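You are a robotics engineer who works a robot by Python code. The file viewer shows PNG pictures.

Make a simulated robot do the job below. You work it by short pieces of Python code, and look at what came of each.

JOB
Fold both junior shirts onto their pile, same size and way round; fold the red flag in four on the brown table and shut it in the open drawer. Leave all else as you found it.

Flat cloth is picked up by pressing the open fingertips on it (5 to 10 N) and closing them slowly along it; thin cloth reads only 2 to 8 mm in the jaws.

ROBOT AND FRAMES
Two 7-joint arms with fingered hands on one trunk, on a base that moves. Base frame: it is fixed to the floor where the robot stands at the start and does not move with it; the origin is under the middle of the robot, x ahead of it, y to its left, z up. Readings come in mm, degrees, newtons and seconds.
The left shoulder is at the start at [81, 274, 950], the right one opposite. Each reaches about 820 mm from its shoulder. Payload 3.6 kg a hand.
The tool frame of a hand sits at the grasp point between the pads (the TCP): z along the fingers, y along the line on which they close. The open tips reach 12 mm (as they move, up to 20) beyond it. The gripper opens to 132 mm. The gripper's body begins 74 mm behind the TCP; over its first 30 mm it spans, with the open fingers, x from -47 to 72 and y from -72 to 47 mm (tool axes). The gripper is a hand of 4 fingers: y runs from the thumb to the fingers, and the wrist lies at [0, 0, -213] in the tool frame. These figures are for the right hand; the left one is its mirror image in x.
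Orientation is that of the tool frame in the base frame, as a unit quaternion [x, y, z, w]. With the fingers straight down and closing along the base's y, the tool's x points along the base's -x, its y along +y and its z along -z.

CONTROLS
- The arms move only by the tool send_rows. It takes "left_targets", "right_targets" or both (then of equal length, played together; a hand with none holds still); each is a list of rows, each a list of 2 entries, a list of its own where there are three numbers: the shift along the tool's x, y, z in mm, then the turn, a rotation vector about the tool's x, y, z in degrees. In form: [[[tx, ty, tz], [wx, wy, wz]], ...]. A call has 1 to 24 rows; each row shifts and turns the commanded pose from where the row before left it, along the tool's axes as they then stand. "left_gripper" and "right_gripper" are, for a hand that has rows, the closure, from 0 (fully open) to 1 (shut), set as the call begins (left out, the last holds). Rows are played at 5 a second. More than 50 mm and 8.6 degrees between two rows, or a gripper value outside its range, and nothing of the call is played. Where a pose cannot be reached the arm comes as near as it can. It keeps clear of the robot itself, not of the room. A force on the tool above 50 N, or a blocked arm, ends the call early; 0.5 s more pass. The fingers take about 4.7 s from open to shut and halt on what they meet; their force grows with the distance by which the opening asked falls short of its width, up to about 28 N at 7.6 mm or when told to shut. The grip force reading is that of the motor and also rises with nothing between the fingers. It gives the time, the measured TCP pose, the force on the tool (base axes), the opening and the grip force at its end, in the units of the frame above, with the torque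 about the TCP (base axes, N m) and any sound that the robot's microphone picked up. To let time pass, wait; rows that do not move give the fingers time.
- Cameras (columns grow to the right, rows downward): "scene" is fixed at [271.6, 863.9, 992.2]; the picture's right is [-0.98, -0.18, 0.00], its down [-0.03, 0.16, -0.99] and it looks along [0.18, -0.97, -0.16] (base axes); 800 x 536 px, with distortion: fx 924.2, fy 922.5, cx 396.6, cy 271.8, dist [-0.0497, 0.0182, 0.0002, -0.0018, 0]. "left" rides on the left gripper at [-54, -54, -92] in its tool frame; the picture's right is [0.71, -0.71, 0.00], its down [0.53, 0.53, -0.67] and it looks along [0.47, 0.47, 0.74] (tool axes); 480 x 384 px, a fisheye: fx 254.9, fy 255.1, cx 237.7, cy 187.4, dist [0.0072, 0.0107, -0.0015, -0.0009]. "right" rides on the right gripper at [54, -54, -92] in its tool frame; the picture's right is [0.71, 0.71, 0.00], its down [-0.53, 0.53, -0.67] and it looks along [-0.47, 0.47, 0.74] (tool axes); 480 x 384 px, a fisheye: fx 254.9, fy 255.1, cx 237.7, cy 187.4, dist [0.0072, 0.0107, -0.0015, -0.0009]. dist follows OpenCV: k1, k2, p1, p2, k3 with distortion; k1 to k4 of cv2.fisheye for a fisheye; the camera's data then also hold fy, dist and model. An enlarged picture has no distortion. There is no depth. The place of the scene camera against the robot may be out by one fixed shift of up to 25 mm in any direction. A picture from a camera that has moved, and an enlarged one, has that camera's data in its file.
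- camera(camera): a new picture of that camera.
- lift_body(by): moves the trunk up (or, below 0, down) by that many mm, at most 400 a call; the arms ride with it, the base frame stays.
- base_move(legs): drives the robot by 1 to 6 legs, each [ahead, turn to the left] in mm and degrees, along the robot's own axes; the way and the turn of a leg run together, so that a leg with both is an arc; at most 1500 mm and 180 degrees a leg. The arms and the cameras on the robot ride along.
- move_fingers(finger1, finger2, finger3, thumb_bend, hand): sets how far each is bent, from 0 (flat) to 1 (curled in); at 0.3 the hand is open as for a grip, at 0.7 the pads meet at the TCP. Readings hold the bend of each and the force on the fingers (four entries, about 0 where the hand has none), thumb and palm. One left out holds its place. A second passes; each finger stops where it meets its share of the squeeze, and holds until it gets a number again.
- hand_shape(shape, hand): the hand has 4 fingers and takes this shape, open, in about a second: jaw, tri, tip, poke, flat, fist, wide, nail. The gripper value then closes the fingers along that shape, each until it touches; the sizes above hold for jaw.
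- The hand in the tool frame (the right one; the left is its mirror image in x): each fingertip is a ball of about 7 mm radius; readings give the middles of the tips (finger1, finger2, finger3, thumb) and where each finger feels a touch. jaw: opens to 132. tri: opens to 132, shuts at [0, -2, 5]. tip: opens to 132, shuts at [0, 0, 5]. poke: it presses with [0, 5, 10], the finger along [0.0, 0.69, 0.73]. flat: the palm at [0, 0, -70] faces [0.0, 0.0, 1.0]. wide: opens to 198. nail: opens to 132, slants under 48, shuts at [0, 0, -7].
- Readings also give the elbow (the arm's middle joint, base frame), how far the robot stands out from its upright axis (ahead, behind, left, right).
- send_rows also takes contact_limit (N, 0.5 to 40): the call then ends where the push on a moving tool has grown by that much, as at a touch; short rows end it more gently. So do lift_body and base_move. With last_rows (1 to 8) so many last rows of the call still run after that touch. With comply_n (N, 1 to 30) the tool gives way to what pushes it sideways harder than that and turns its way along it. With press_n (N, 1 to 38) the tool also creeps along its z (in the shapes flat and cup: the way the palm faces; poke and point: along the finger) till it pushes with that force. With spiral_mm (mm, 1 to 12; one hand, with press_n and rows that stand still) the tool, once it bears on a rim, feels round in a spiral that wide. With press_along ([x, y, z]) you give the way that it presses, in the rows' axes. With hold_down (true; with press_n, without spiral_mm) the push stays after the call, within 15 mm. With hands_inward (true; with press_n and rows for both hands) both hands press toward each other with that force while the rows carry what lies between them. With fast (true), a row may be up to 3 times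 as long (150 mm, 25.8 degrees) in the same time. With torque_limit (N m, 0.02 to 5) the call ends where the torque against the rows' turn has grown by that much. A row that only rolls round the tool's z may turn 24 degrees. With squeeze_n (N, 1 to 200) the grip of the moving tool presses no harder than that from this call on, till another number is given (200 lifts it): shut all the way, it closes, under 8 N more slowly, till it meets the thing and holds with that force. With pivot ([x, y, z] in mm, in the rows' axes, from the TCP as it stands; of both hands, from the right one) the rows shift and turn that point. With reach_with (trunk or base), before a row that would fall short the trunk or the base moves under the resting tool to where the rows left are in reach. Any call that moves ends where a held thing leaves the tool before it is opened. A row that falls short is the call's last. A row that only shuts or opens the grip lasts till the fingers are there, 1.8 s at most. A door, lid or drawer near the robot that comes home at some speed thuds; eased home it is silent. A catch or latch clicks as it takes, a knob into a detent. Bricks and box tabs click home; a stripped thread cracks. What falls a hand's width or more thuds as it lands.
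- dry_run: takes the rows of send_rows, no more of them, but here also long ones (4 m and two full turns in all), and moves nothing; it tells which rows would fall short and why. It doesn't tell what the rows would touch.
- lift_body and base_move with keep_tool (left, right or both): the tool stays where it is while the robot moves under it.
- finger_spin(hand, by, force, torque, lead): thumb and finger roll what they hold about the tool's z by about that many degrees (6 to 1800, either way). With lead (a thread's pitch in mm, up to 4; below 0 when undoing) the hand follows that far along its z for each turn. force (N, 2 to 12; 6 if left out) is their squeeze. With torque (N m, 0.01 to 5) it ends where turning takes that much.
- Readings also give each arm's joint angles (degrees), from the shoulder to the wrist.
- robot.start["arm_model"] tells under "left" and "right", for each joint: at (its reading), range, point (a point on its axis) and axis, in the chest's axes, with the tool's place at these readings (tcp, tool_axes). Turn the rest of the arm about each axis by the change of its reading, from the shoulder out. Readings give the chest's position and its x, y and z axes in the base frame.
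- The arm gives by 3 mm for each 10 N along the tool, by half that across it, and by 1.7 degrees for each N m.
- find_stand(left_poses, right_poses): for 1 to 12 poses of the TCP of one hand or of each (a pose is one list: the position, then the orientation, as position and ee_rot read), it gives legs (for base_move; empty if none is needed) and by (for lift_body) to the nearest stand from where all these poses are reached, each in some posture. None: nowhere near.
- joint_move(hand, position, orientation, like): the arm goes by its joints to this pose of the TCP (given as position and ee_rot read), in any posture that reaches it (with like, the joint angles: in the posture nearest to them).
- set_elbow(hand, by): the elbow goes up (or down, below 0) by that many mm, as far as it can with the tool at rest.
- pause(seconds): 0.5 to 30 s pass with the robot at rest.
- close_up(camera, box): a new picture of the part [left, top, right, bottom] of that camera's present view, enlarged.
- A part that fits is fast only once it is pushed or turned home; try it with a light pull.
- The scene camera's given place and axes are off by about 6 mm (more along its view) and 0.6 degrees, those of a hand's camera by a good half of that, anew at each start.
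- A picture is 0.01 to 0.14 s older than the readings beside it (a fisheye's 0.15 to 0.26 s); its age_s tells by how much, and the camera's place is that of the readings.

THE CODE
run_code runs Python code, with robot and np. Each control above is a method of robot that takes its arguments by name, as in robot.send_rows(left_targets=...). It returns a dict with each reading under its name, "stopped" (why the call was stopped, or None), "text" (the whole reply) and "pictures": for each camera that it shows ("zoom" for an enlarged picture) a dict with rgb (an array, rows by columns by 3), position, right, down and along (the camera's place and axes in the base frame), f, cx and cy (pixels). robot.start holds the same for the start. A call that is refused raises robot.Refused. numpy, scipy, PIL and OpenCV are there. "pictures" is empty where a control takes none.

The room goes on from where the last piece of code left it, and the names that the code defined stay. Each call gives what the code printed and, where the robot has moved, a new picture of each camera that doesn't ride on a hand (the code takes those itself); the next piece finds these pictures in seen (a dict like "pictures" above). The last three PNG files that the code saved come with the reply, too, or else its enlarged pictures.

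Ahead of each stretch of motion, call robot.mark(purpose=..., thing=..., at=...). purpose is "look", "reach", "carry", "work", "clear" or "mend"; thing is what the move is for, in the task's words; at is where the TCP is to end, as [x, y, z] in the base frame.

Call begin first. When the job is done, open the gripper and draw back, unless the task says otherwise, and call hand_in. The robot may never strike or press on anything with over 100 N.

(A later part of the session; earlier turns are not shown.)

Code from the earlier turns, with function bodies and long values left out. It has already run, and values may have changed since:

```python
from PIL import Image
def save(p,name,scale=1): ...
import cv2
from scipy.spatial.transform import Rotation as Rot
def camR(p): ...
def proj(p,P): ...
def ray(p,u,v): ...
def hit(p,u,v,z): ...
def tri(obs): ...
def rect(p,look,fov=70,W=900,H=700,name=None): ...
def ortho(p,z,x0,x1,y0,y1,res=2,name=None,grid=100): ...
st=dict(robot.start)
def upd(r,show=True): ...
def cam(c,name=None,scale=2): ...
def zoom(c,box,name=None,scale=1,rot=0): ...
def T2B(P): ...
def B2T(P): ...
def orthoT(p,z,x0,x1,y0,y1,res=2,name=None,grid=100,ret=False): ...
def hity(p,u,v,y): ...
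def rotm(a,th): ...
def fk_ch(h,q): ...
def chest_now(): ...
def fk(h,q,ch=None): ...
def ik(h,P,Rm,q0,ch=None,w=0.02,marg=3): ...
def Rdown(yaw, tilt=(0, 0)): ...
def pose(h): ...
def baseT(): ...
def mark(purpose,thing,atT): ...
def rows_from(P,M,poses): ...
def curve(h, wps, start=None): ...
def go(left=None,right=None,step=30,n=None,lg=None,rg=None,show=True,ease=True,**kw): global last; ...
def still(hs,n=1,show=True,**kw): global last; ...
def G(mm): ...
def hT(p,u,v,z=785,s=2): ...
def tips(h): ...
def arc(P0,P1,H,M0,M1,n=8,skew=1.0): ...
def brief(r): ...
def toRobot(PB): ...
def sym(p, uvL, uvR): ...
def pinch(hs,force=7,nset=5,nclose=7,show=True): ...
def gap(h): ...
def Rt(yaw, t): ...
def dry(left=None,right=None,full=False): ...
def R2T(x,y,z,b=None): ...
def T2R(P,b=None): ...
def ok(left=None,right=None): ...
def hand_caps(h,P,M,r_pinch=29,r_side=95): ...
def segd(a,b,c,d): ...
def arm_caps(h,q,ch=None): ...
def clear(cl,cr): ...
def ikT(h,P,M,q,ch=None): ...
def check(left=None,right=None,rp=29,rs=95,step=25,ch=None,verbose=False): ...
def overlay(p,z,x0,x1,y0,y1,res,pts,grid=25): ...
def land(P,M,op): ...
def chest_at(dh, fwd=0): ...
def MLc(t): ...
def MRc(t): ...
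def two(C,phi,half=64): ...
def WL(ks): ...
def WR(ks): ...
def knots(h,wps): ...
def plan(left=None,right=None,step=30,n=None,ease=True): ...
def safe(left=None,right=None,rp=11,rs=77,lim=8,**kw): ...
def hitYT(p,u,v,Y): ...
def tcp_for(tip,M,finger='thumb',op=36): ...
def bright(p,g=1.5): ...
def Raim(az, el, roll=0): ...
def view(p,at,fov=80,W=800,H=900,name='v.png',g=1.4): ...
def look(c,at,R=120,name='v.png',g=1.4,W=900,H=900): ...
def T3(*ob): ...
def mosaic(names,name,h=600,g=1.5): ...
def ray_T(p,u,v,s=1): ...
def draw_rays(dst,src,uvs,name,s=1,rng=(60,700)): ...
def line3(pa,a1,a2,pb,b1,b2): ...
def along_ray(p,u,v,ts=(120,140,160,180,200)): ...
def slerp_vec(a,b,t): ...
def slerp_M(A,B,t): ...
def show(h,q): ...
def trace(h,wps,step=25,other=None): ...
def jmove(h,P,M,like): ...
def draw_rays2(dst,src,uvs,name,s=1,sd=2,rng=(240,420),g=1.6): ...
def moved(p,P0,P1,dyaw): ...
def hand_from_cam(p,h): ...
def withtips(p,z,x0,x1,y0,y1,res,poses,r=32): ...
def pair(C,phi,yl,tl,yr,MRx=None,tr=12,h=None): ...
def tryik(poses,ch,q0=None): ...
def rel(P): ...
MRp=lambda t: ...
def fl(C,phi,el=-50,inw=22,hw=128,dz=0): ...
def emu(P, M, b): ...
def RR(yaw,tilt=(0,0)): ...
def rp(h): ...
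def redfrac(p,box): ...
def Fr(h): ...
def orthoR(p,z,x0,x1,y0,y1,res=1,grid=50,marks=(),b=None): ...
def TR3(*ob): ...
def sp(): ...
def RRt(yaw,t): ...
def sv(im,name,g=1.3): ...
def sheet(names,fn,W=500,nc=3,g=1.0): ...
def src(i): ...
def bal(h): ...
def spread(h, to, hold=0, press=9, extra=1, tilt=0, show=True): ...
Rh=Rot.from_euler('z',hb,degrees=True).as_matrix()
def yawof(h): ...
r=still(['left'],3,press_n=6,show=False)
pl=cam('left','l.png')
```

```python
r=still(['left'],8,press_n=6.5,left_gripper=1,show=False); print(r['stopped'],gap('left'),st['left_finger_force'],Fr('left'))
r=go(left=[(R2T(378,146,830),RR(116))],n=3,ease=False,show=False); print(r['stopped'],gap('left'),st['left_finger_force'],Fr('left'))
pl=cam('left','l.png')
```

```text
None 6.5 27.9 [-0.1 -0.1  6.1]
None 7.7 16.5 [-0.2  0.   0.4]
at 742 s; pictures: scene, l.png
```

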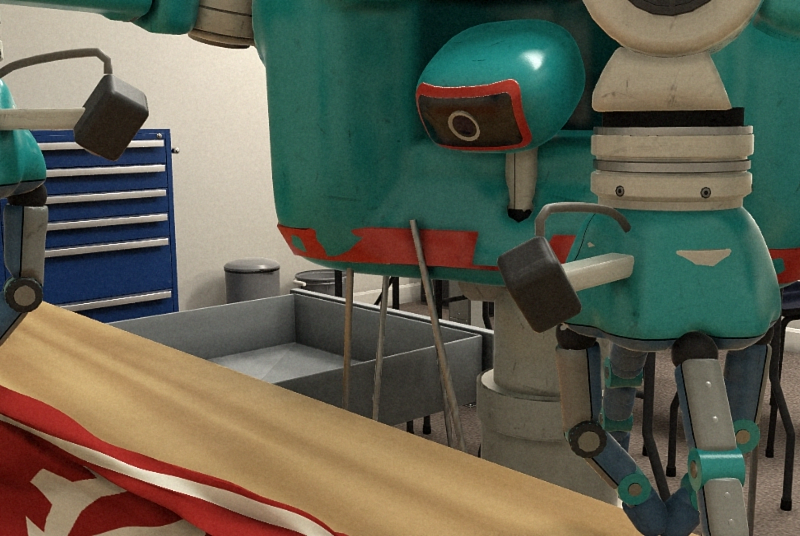

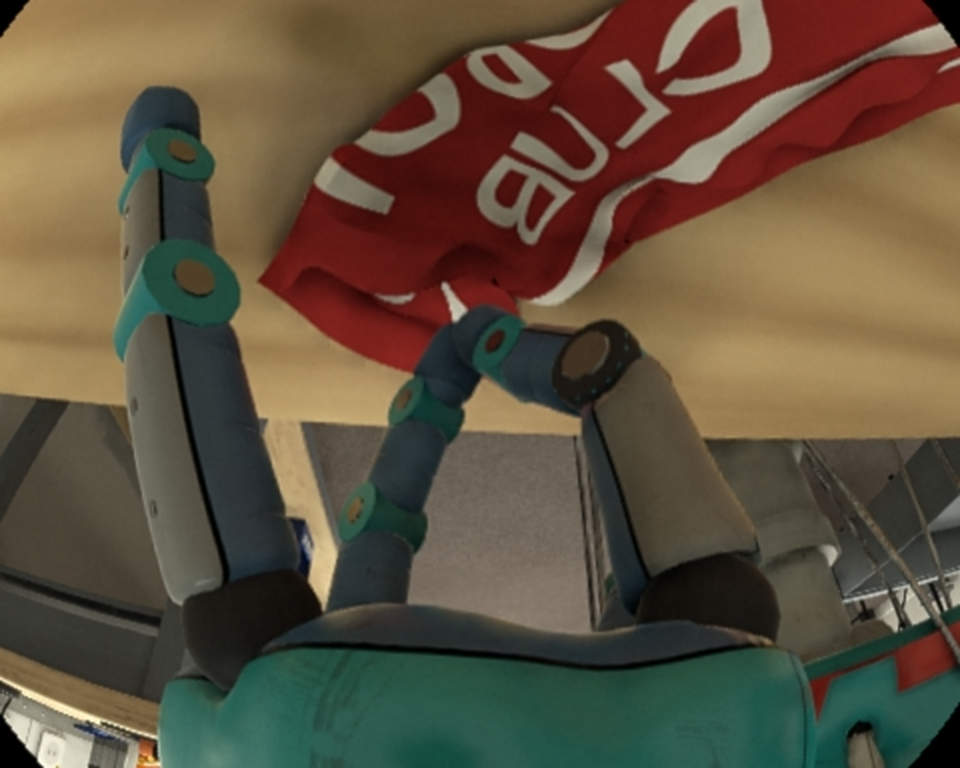

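```python
z1d=look('left',R2T(385,135,788),70,'v.png',1.4)
sv(orthoR(pl,788,290,480,0,260,0.3,25),'o.png')
pr=cam('right','r.png')
```

```text
at 742 s; pictures: v.png, o.png, r.png
```

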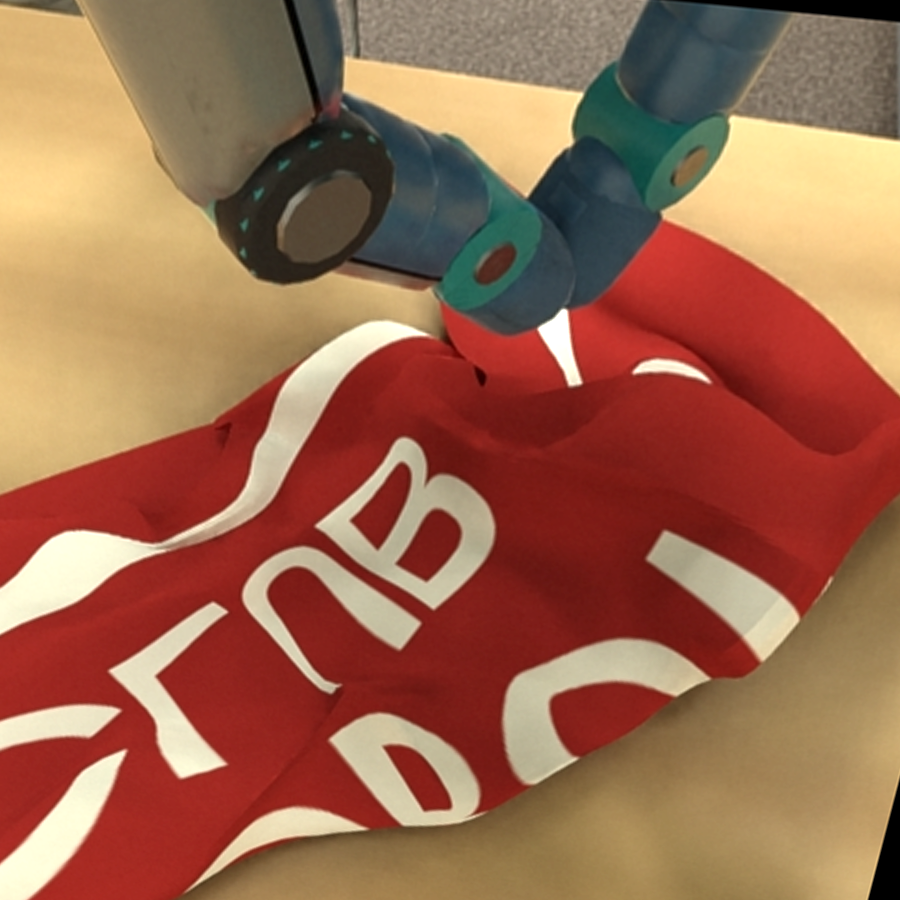

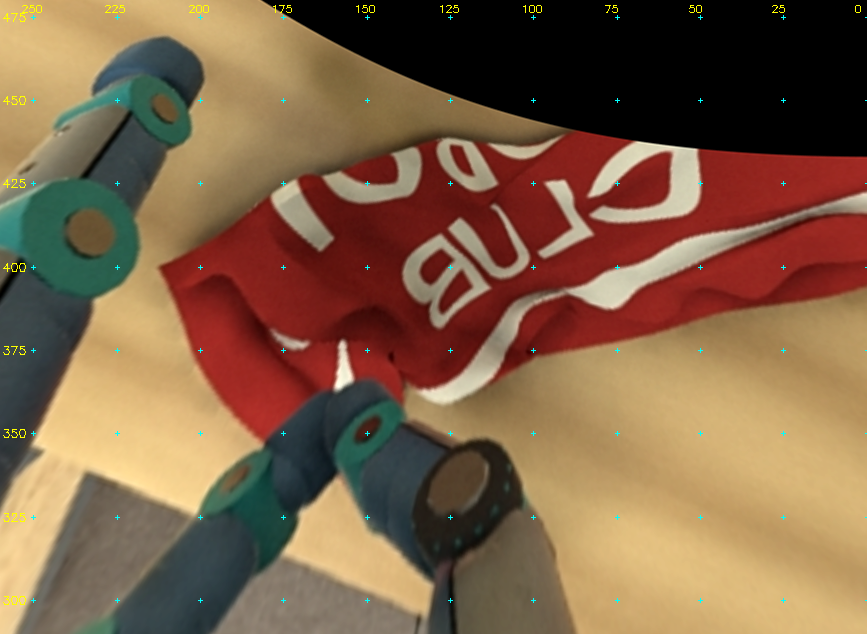

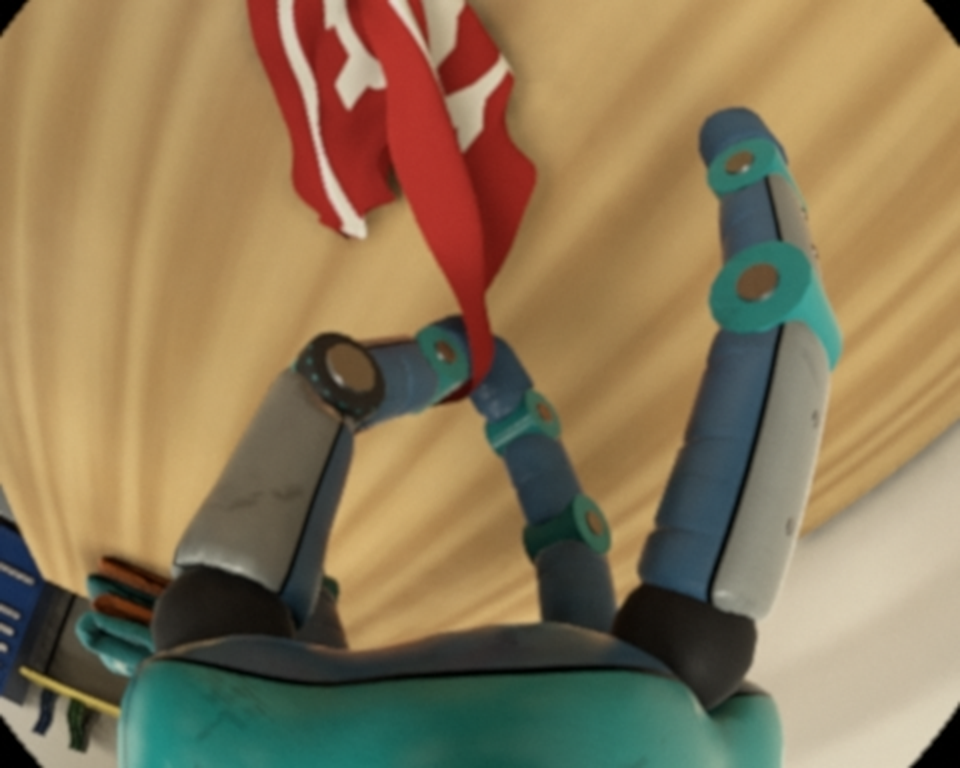

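```python
mark('mend','red flag',R2T(440,-10,1130))
Lw=[(R2T(380,190,870),RR(130,(0,-8))),(R2T(390,235,890),RR(165,(0,-30)))]
Rw=[(R2T(470,-95,990),RR(322,(0,5))),(R2T(450,-35,1130),RR(322,(0,15)))]
r=safe(Lw,Rw,rp=30,rs=95,step=24,lg=G(50),show=False); print(r['stopped'],rp('left'),rp('right'),gap('right'),st['chest position'])
pl=cam('left','l.png'); pr=cam('right','r.png')
```

```text
n 11 hands (128.2, 'cam', 'cam', 0) arms (147.5, 'fore', 'cam', 0) ik err 0.0 q end {'left': [55, 78, -52, 120, -74, 64, 34], 'right': [107, 39, -59, 81, -68, 97, -70]}
[9 rows] every row is in reach
None [389.7 234.9 889.5] [ 449.5  -34.6 1130.2] 7.5 [274.8, 103.1, 1091.4]
at 746 s; pictures: scene, l.png, r.png
```

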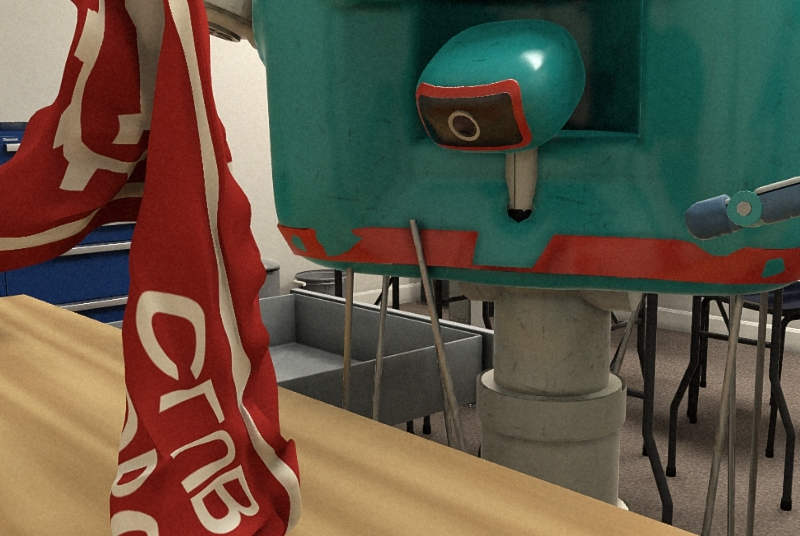

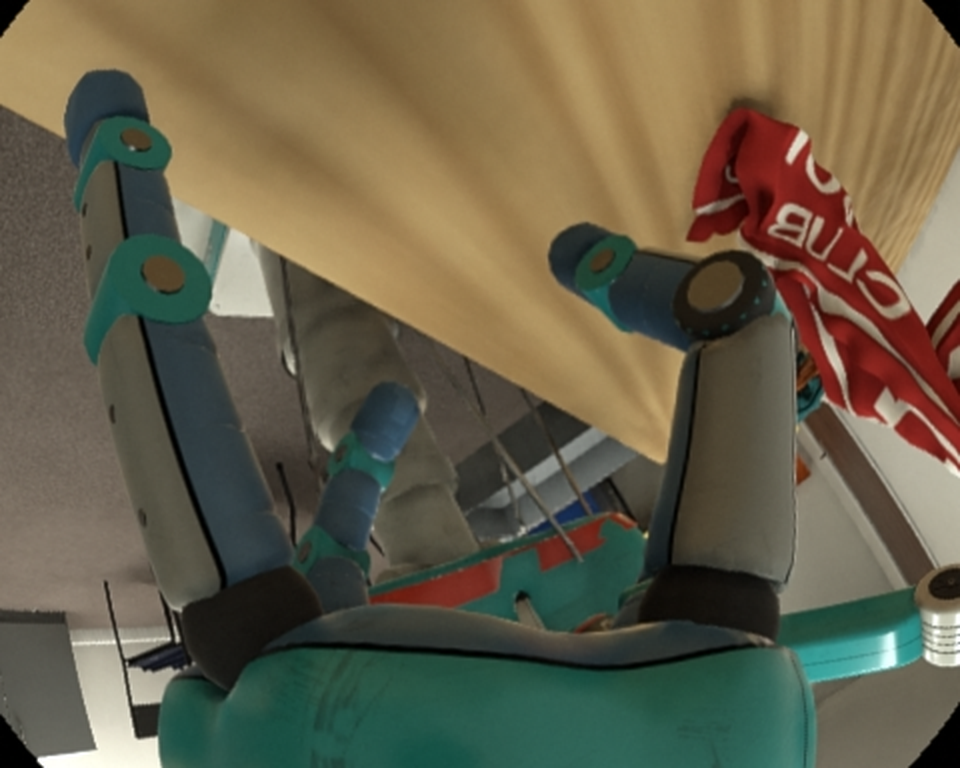

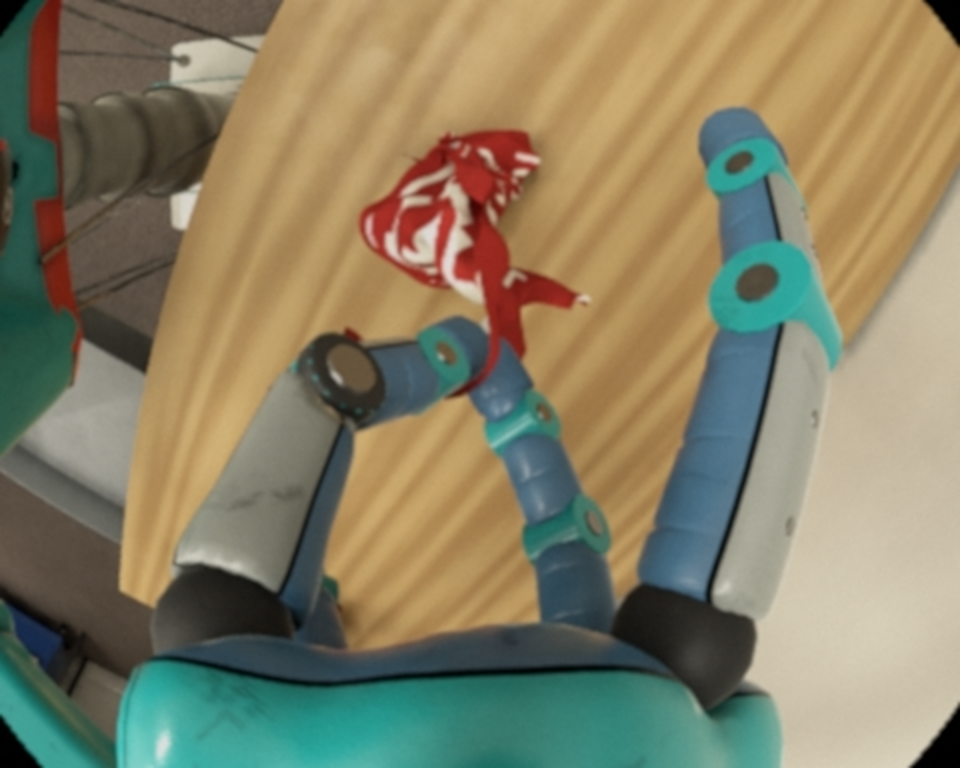

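```python
ps=seen['scene']
z1=look('left',R2T(390,30,840),110,'v.png',1.4)
z2=look('right',R2T(400,20,840),130,'v2.png',1.2)
z3=zoom('scene',[60,300,400,536],'z.png',1.3)
print('corner', TR3((ps,295,442,1),(pl,745,232,2)))
```

```text
corner (array([434.6,   4.2, 843.7]), array([19.6, 19.6]))
at 747 s; pictures: v.png, v2.png, z.png
```

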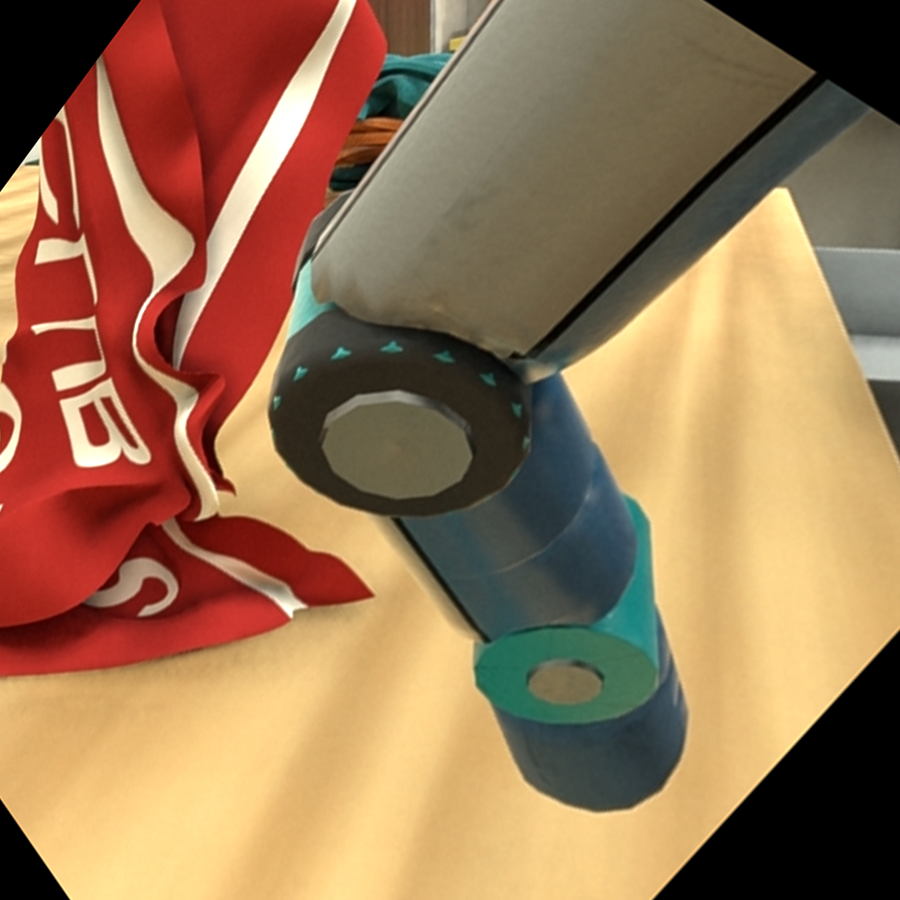

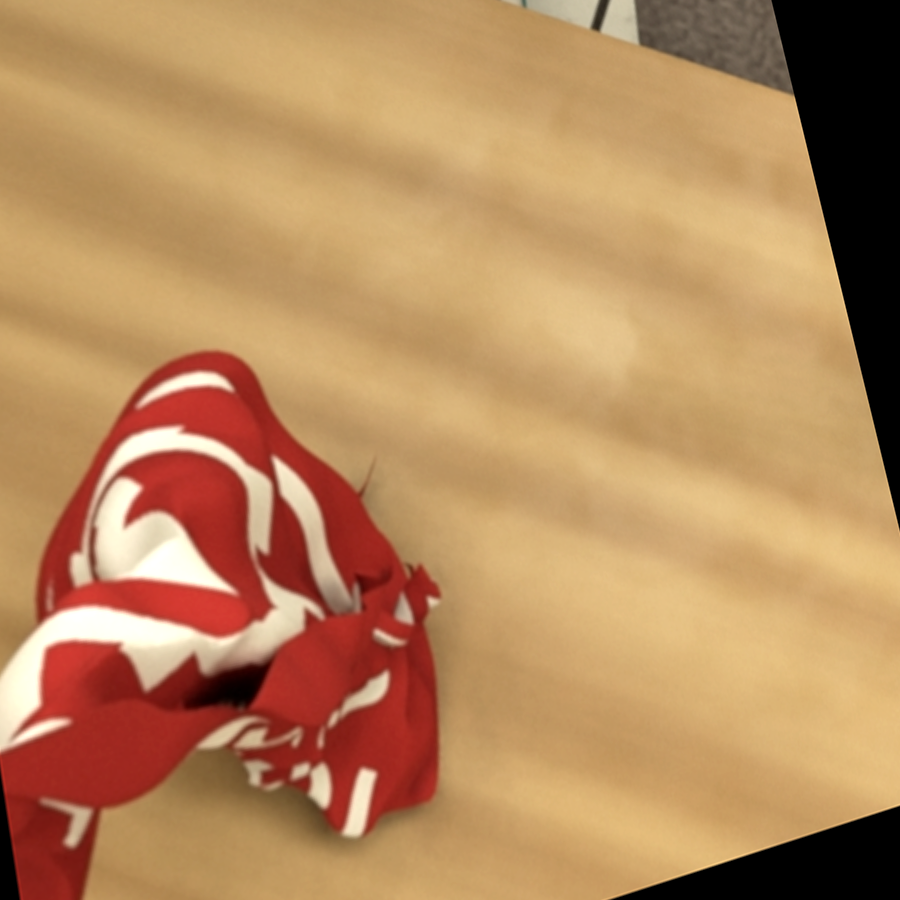

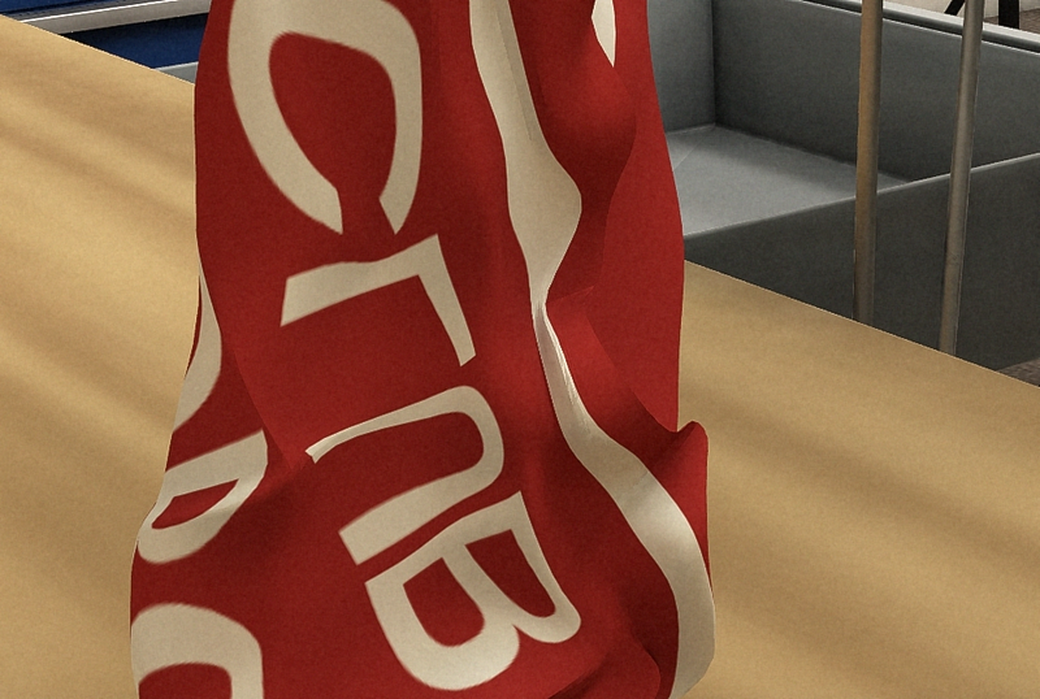

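```python
s0=cam('scene'); r=upd(robot.pause(seconds=10),False); s1=cam('scene')
print(st['right_force'],st['right_mean force'])
d=np.abs(cv2.GaussianBlur(s0['rgb'],(5,5),1).astype(int)-cv2.GaussianBlur(s1['rgb'],(5,5),1).astype(int)).max(2)
Image.fromarray(np.hstack([s0['rgb'][:,:400],s1['rgb'][:,:400],np.repeat(np.clip(d*3,0,255).astype(np.uint8)[:,:400,None],3,2)])).save('d.png')
```

```text
[-0.1, -0.9, -1.0] [0.04, -0.8, -0.67]
at 757 s; pictures: scene, d.png
```

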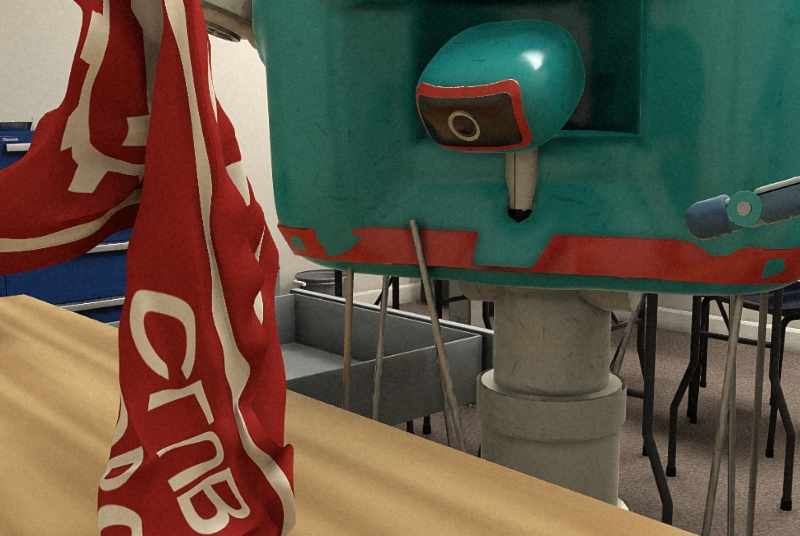

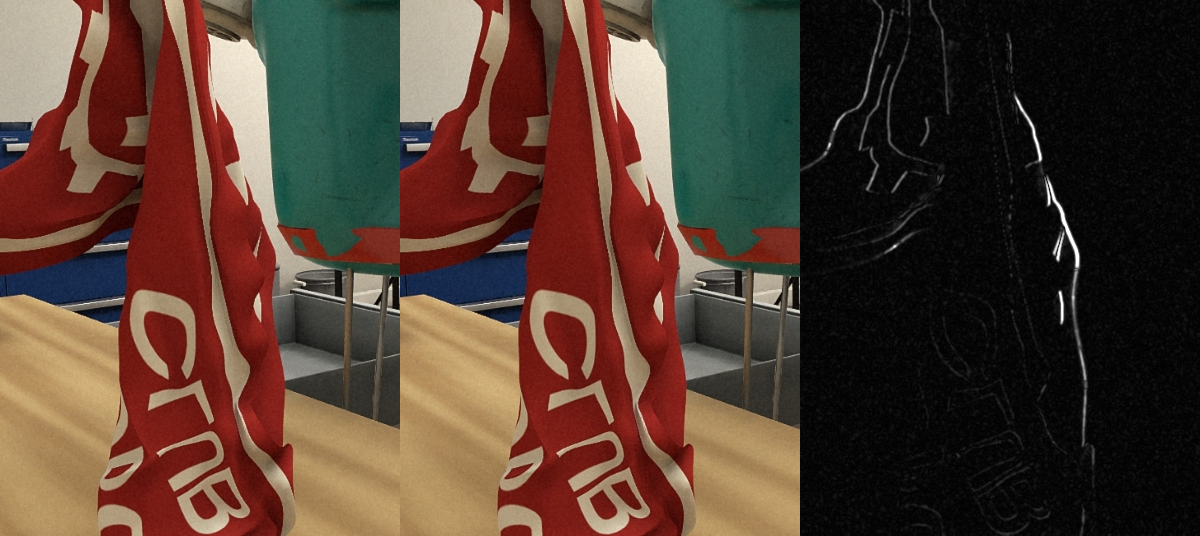

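```python
z1=look('left',R2T(385,35,825),75,'v.png',1.5)
z3=zoom('scene',[130,380,370,536],'z.png',1.3)
z2=look('right',R2T(385,35,820),70,'v2.png',1.3)
```

```text
at 757 s; pictures: v.png, z.png, v2.png
```

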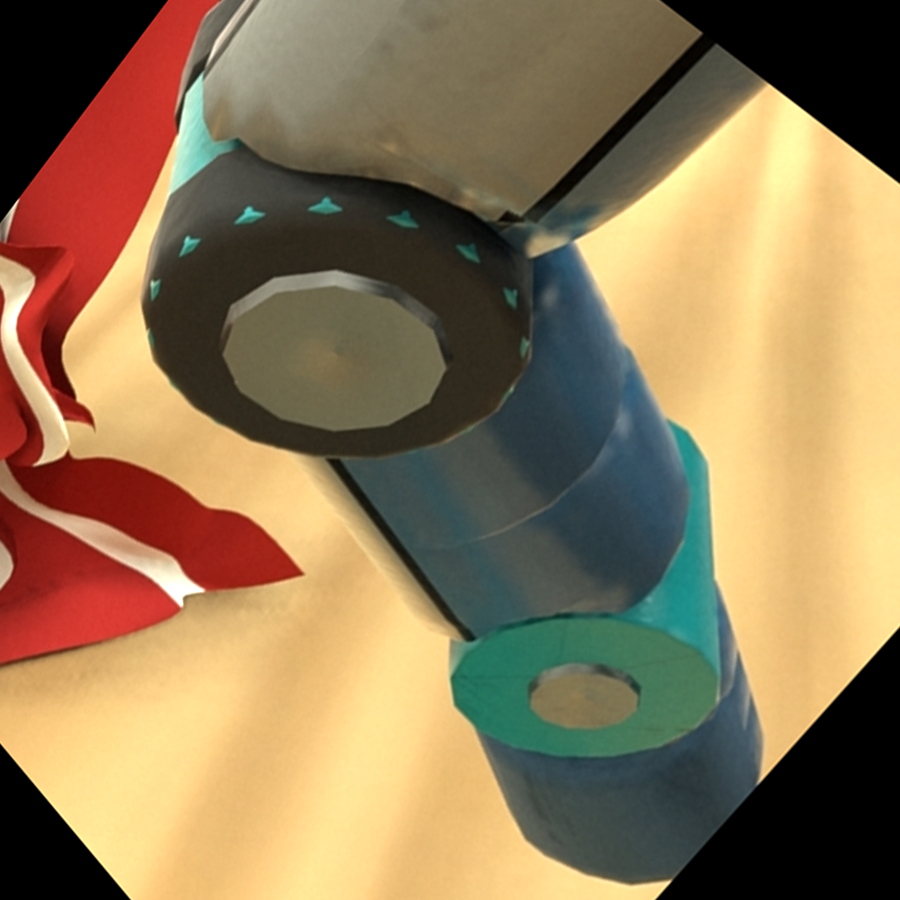

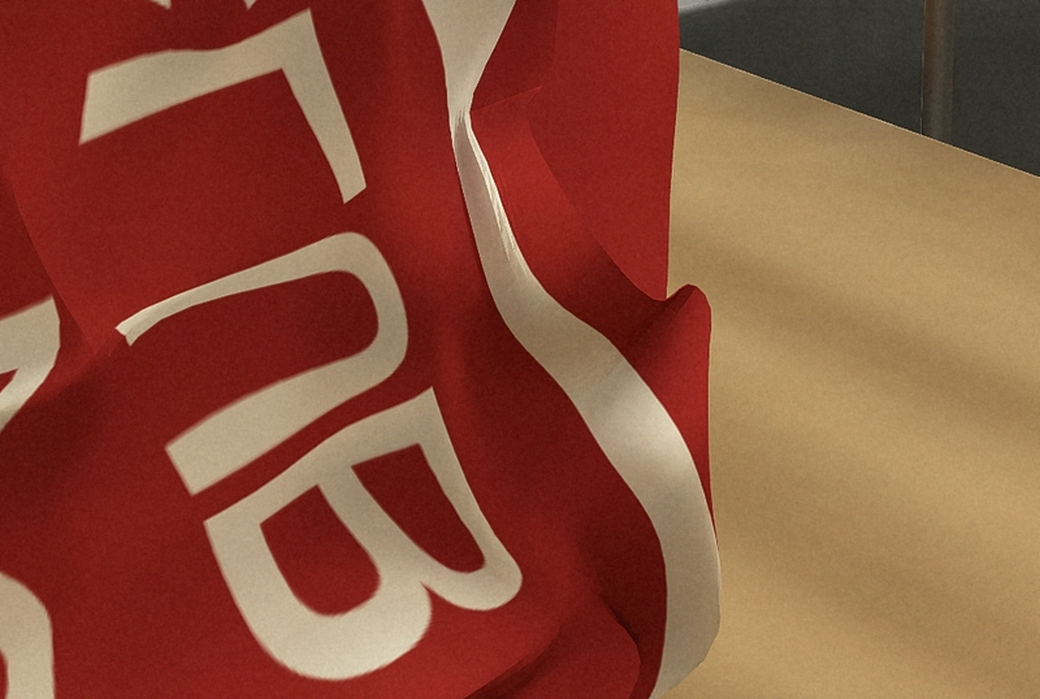

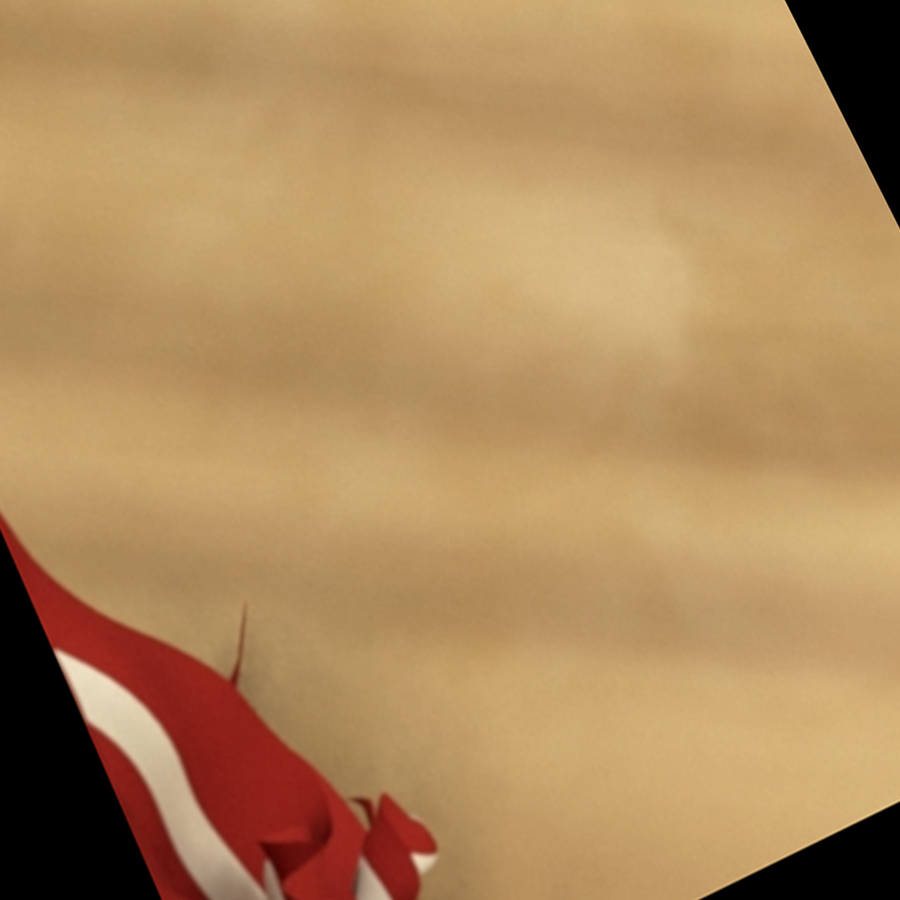

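```python
print('A tip',TR3((z1,304,574,1),(z2,245,602,1)))
print('bump',TR3((z1,72,255,1),(z2,385,793,1)),TR3((z1,72,255,1),(z3,695,287,1)),TR3((z2,385,793,1),(z3,695,287,1)))
print('B tip',TR3((z1,94,428,1),(z2,350,800,1)))
print('stripe bottom',TR3((z1,68,445,1),(z2,437,860,1)),TR3((z1,68,445,1),(z3,718,640,1)))
za=look('left',R2T(435,15,835),70,'v.png',1.5)
zb=look('right',R2T(435,15,835),60,'v2.png',1.3)
```

```text
A tip (array([398.8,  -4.6, 784.7]), array([4.9, 4.9]))
bump (array([438. ,   9.5, 855.7]), array([5., 5.])) (array([443.5,  23.7, 860.3]), array([0.2, 0.2])) (array([431.2,  12.9, 854.4]), array([3.7, 3.7]))
B tip (array([436.4,   3.5, 822.1]), array([4.9, 4.9]))
stripe bottom (array([445.3,  13.4, 823.4]), array([1.1, 1.1])) (array([448.4,  27.9, 824.6]), array([4.8, 4.8]))
at 757 s; pictures: v.png, v2.png
```

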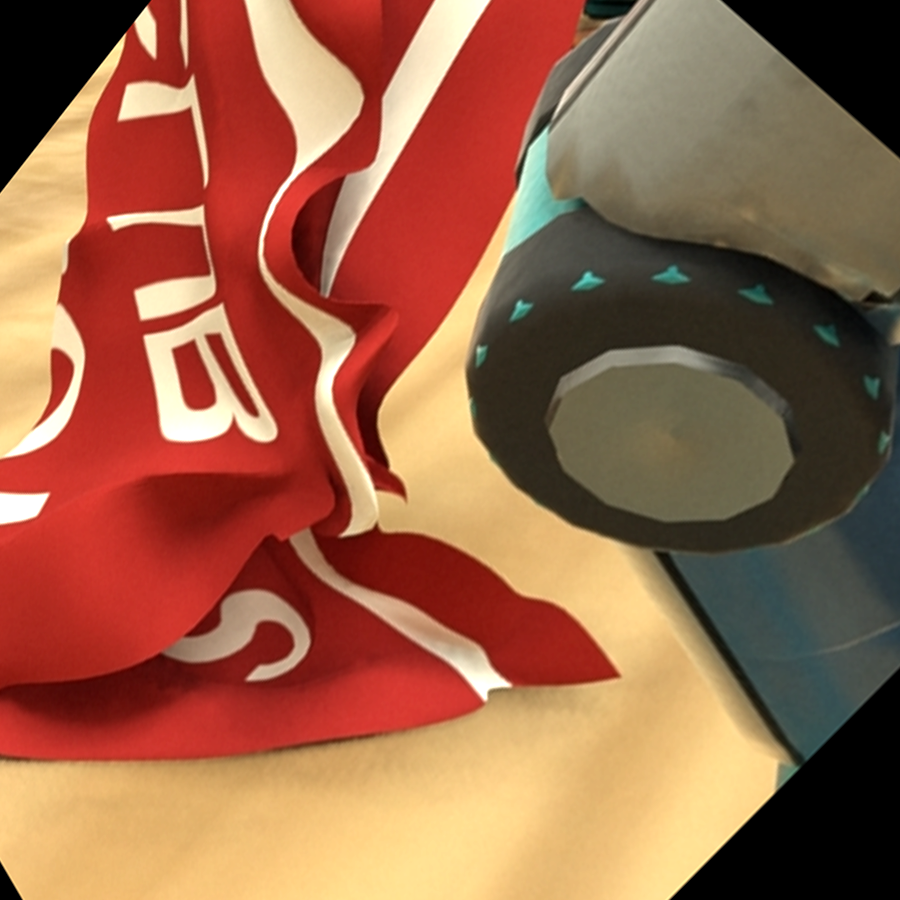

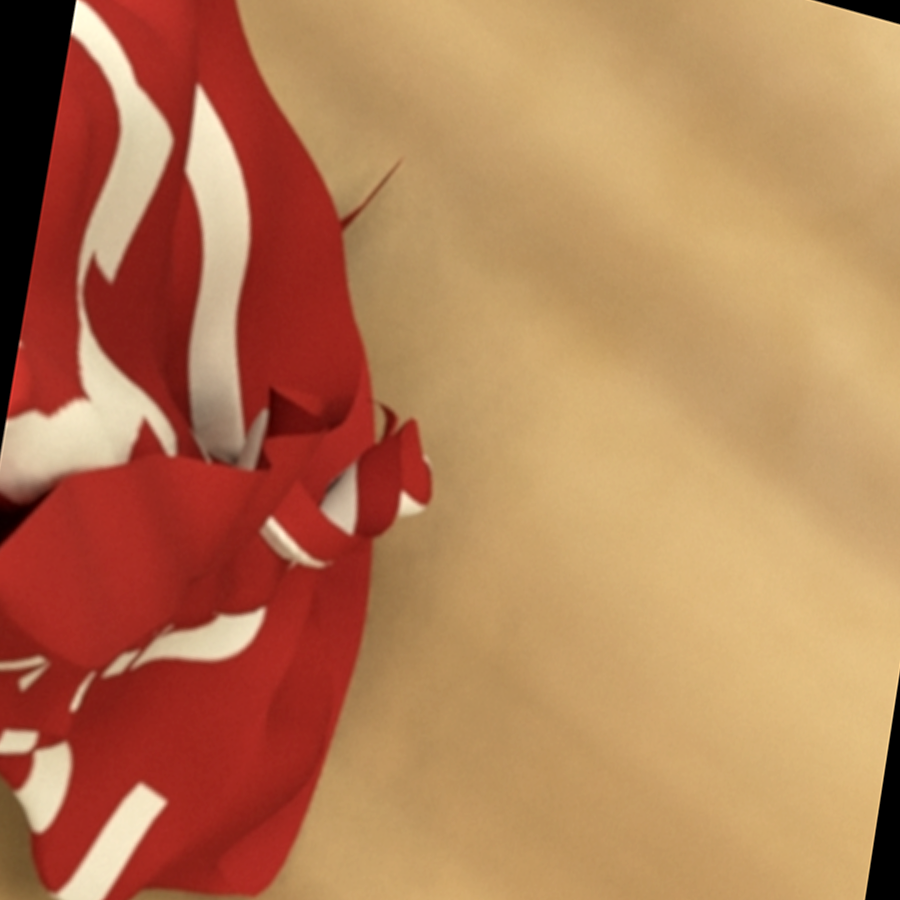

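```python
def RH(az,pitch,roll):
    # fingers point horizontally toward az (body frame), pitched down; roll 0: finger side toward the body
    z=np.array([np.cos(np.radians(az))*np.cos(np.radians(pitch)),np.sin(np.radians(az))*np.cos(np.radians(pitch)),-np.sin(np.radians(pitch))])
    y=np.array([np.sin(np.radians(az)),-np.cos(np.radians(az)),0]); x=np.cross(y,z)
    return Rh@np.stack([x,y,z],1)@Rot.from_euler('z',roll,degrees=True).as_matrix()
M=RH(-80,12,-18); print((Rh.T@M).round(2))
mark('reach','red flag',R2T(442,14,915))
Lw=[(R2T(410,160,915),RH(-85,32,-8)),(R2T(428,95,932),M)]
Rw=[(R2T(448,-35,1175),RR(322,(0,15))),(R2T(446,-35,1220),RR(322,(0,15)))]
r=safe(Lw,Rw,rp=32,rs=95,step=20,lg=G(40),show=False); print(r['stopped'],rp('left'),rp('right'),gap('right'),st['chest position'])
pl=cam('left','l.png'); pr=cam('right','r.png')
```

```text
[[ 0.34 -0.93  0.17]
 [-0.14 -0.23 -0.96]
 [ 0.93  0.3  -0.21]]
n 11 hands (200.8, 'sideA', 'thumb', 7) arms (289.1, 'fore', 'sideA', 0) ik err 0.0 q end {'left': [38, 59, -44, 115, -55, 29, 47], 'right': [117, 35, -56, 66, -65, 107, -74]}
[9 rows] every row is in reach
None [428.1  95.  931.8] [ 446.1  -35.1 1220.2] 7.5 [275.2, 102.8, 1092.6]
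at 761 s; pictures: scene, l.png, r.png
```

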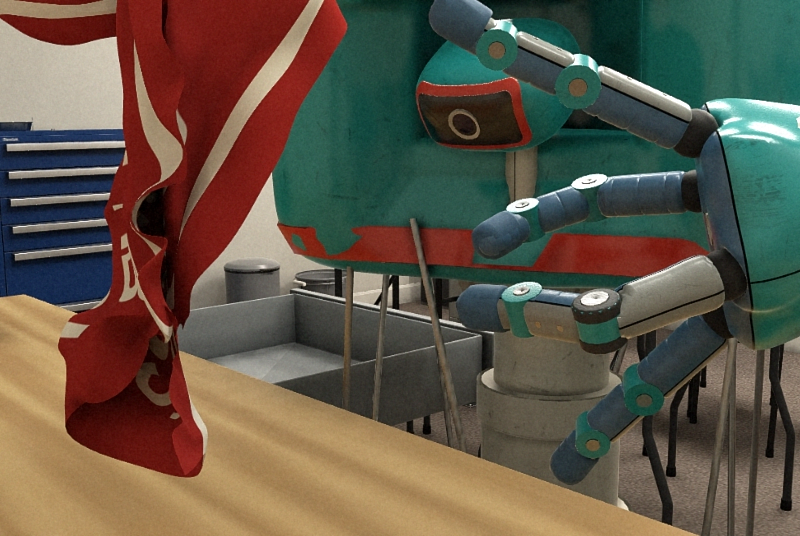

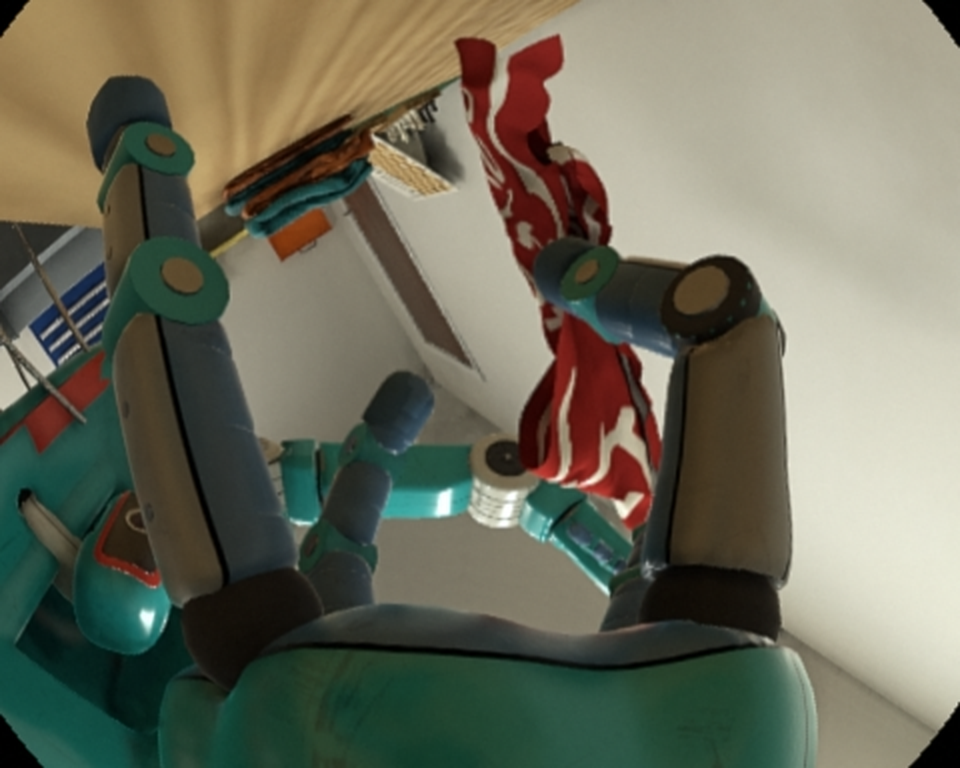

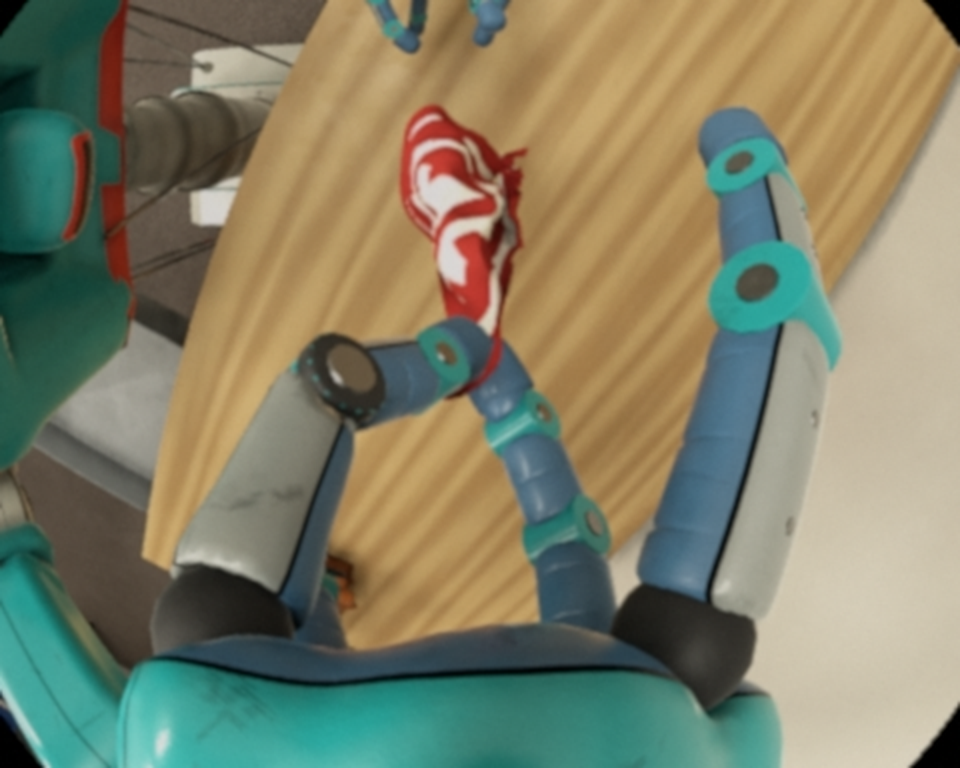

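```python
upd(robot.pause(seconds=2),False)
ps=cam('scene'); pl=cam('left'); pr=cam('right')
print(TR3((ps,165,335,1),(pl,555,152,2)))
za=look('left',R2T(465,-15,900),80,'v.png',1.6)
z3=zoom('scene',[30,200,300,500],'z.png',1.2)
zb=look('right',R2T(465,-15,900),70,'v2.png',1.3)
```

```text
(array([485.6, -24.9, 913.7]), array([2.7, 2.7]))
at 764 s; pictures: scene, v.png, z.png, v2.png
```

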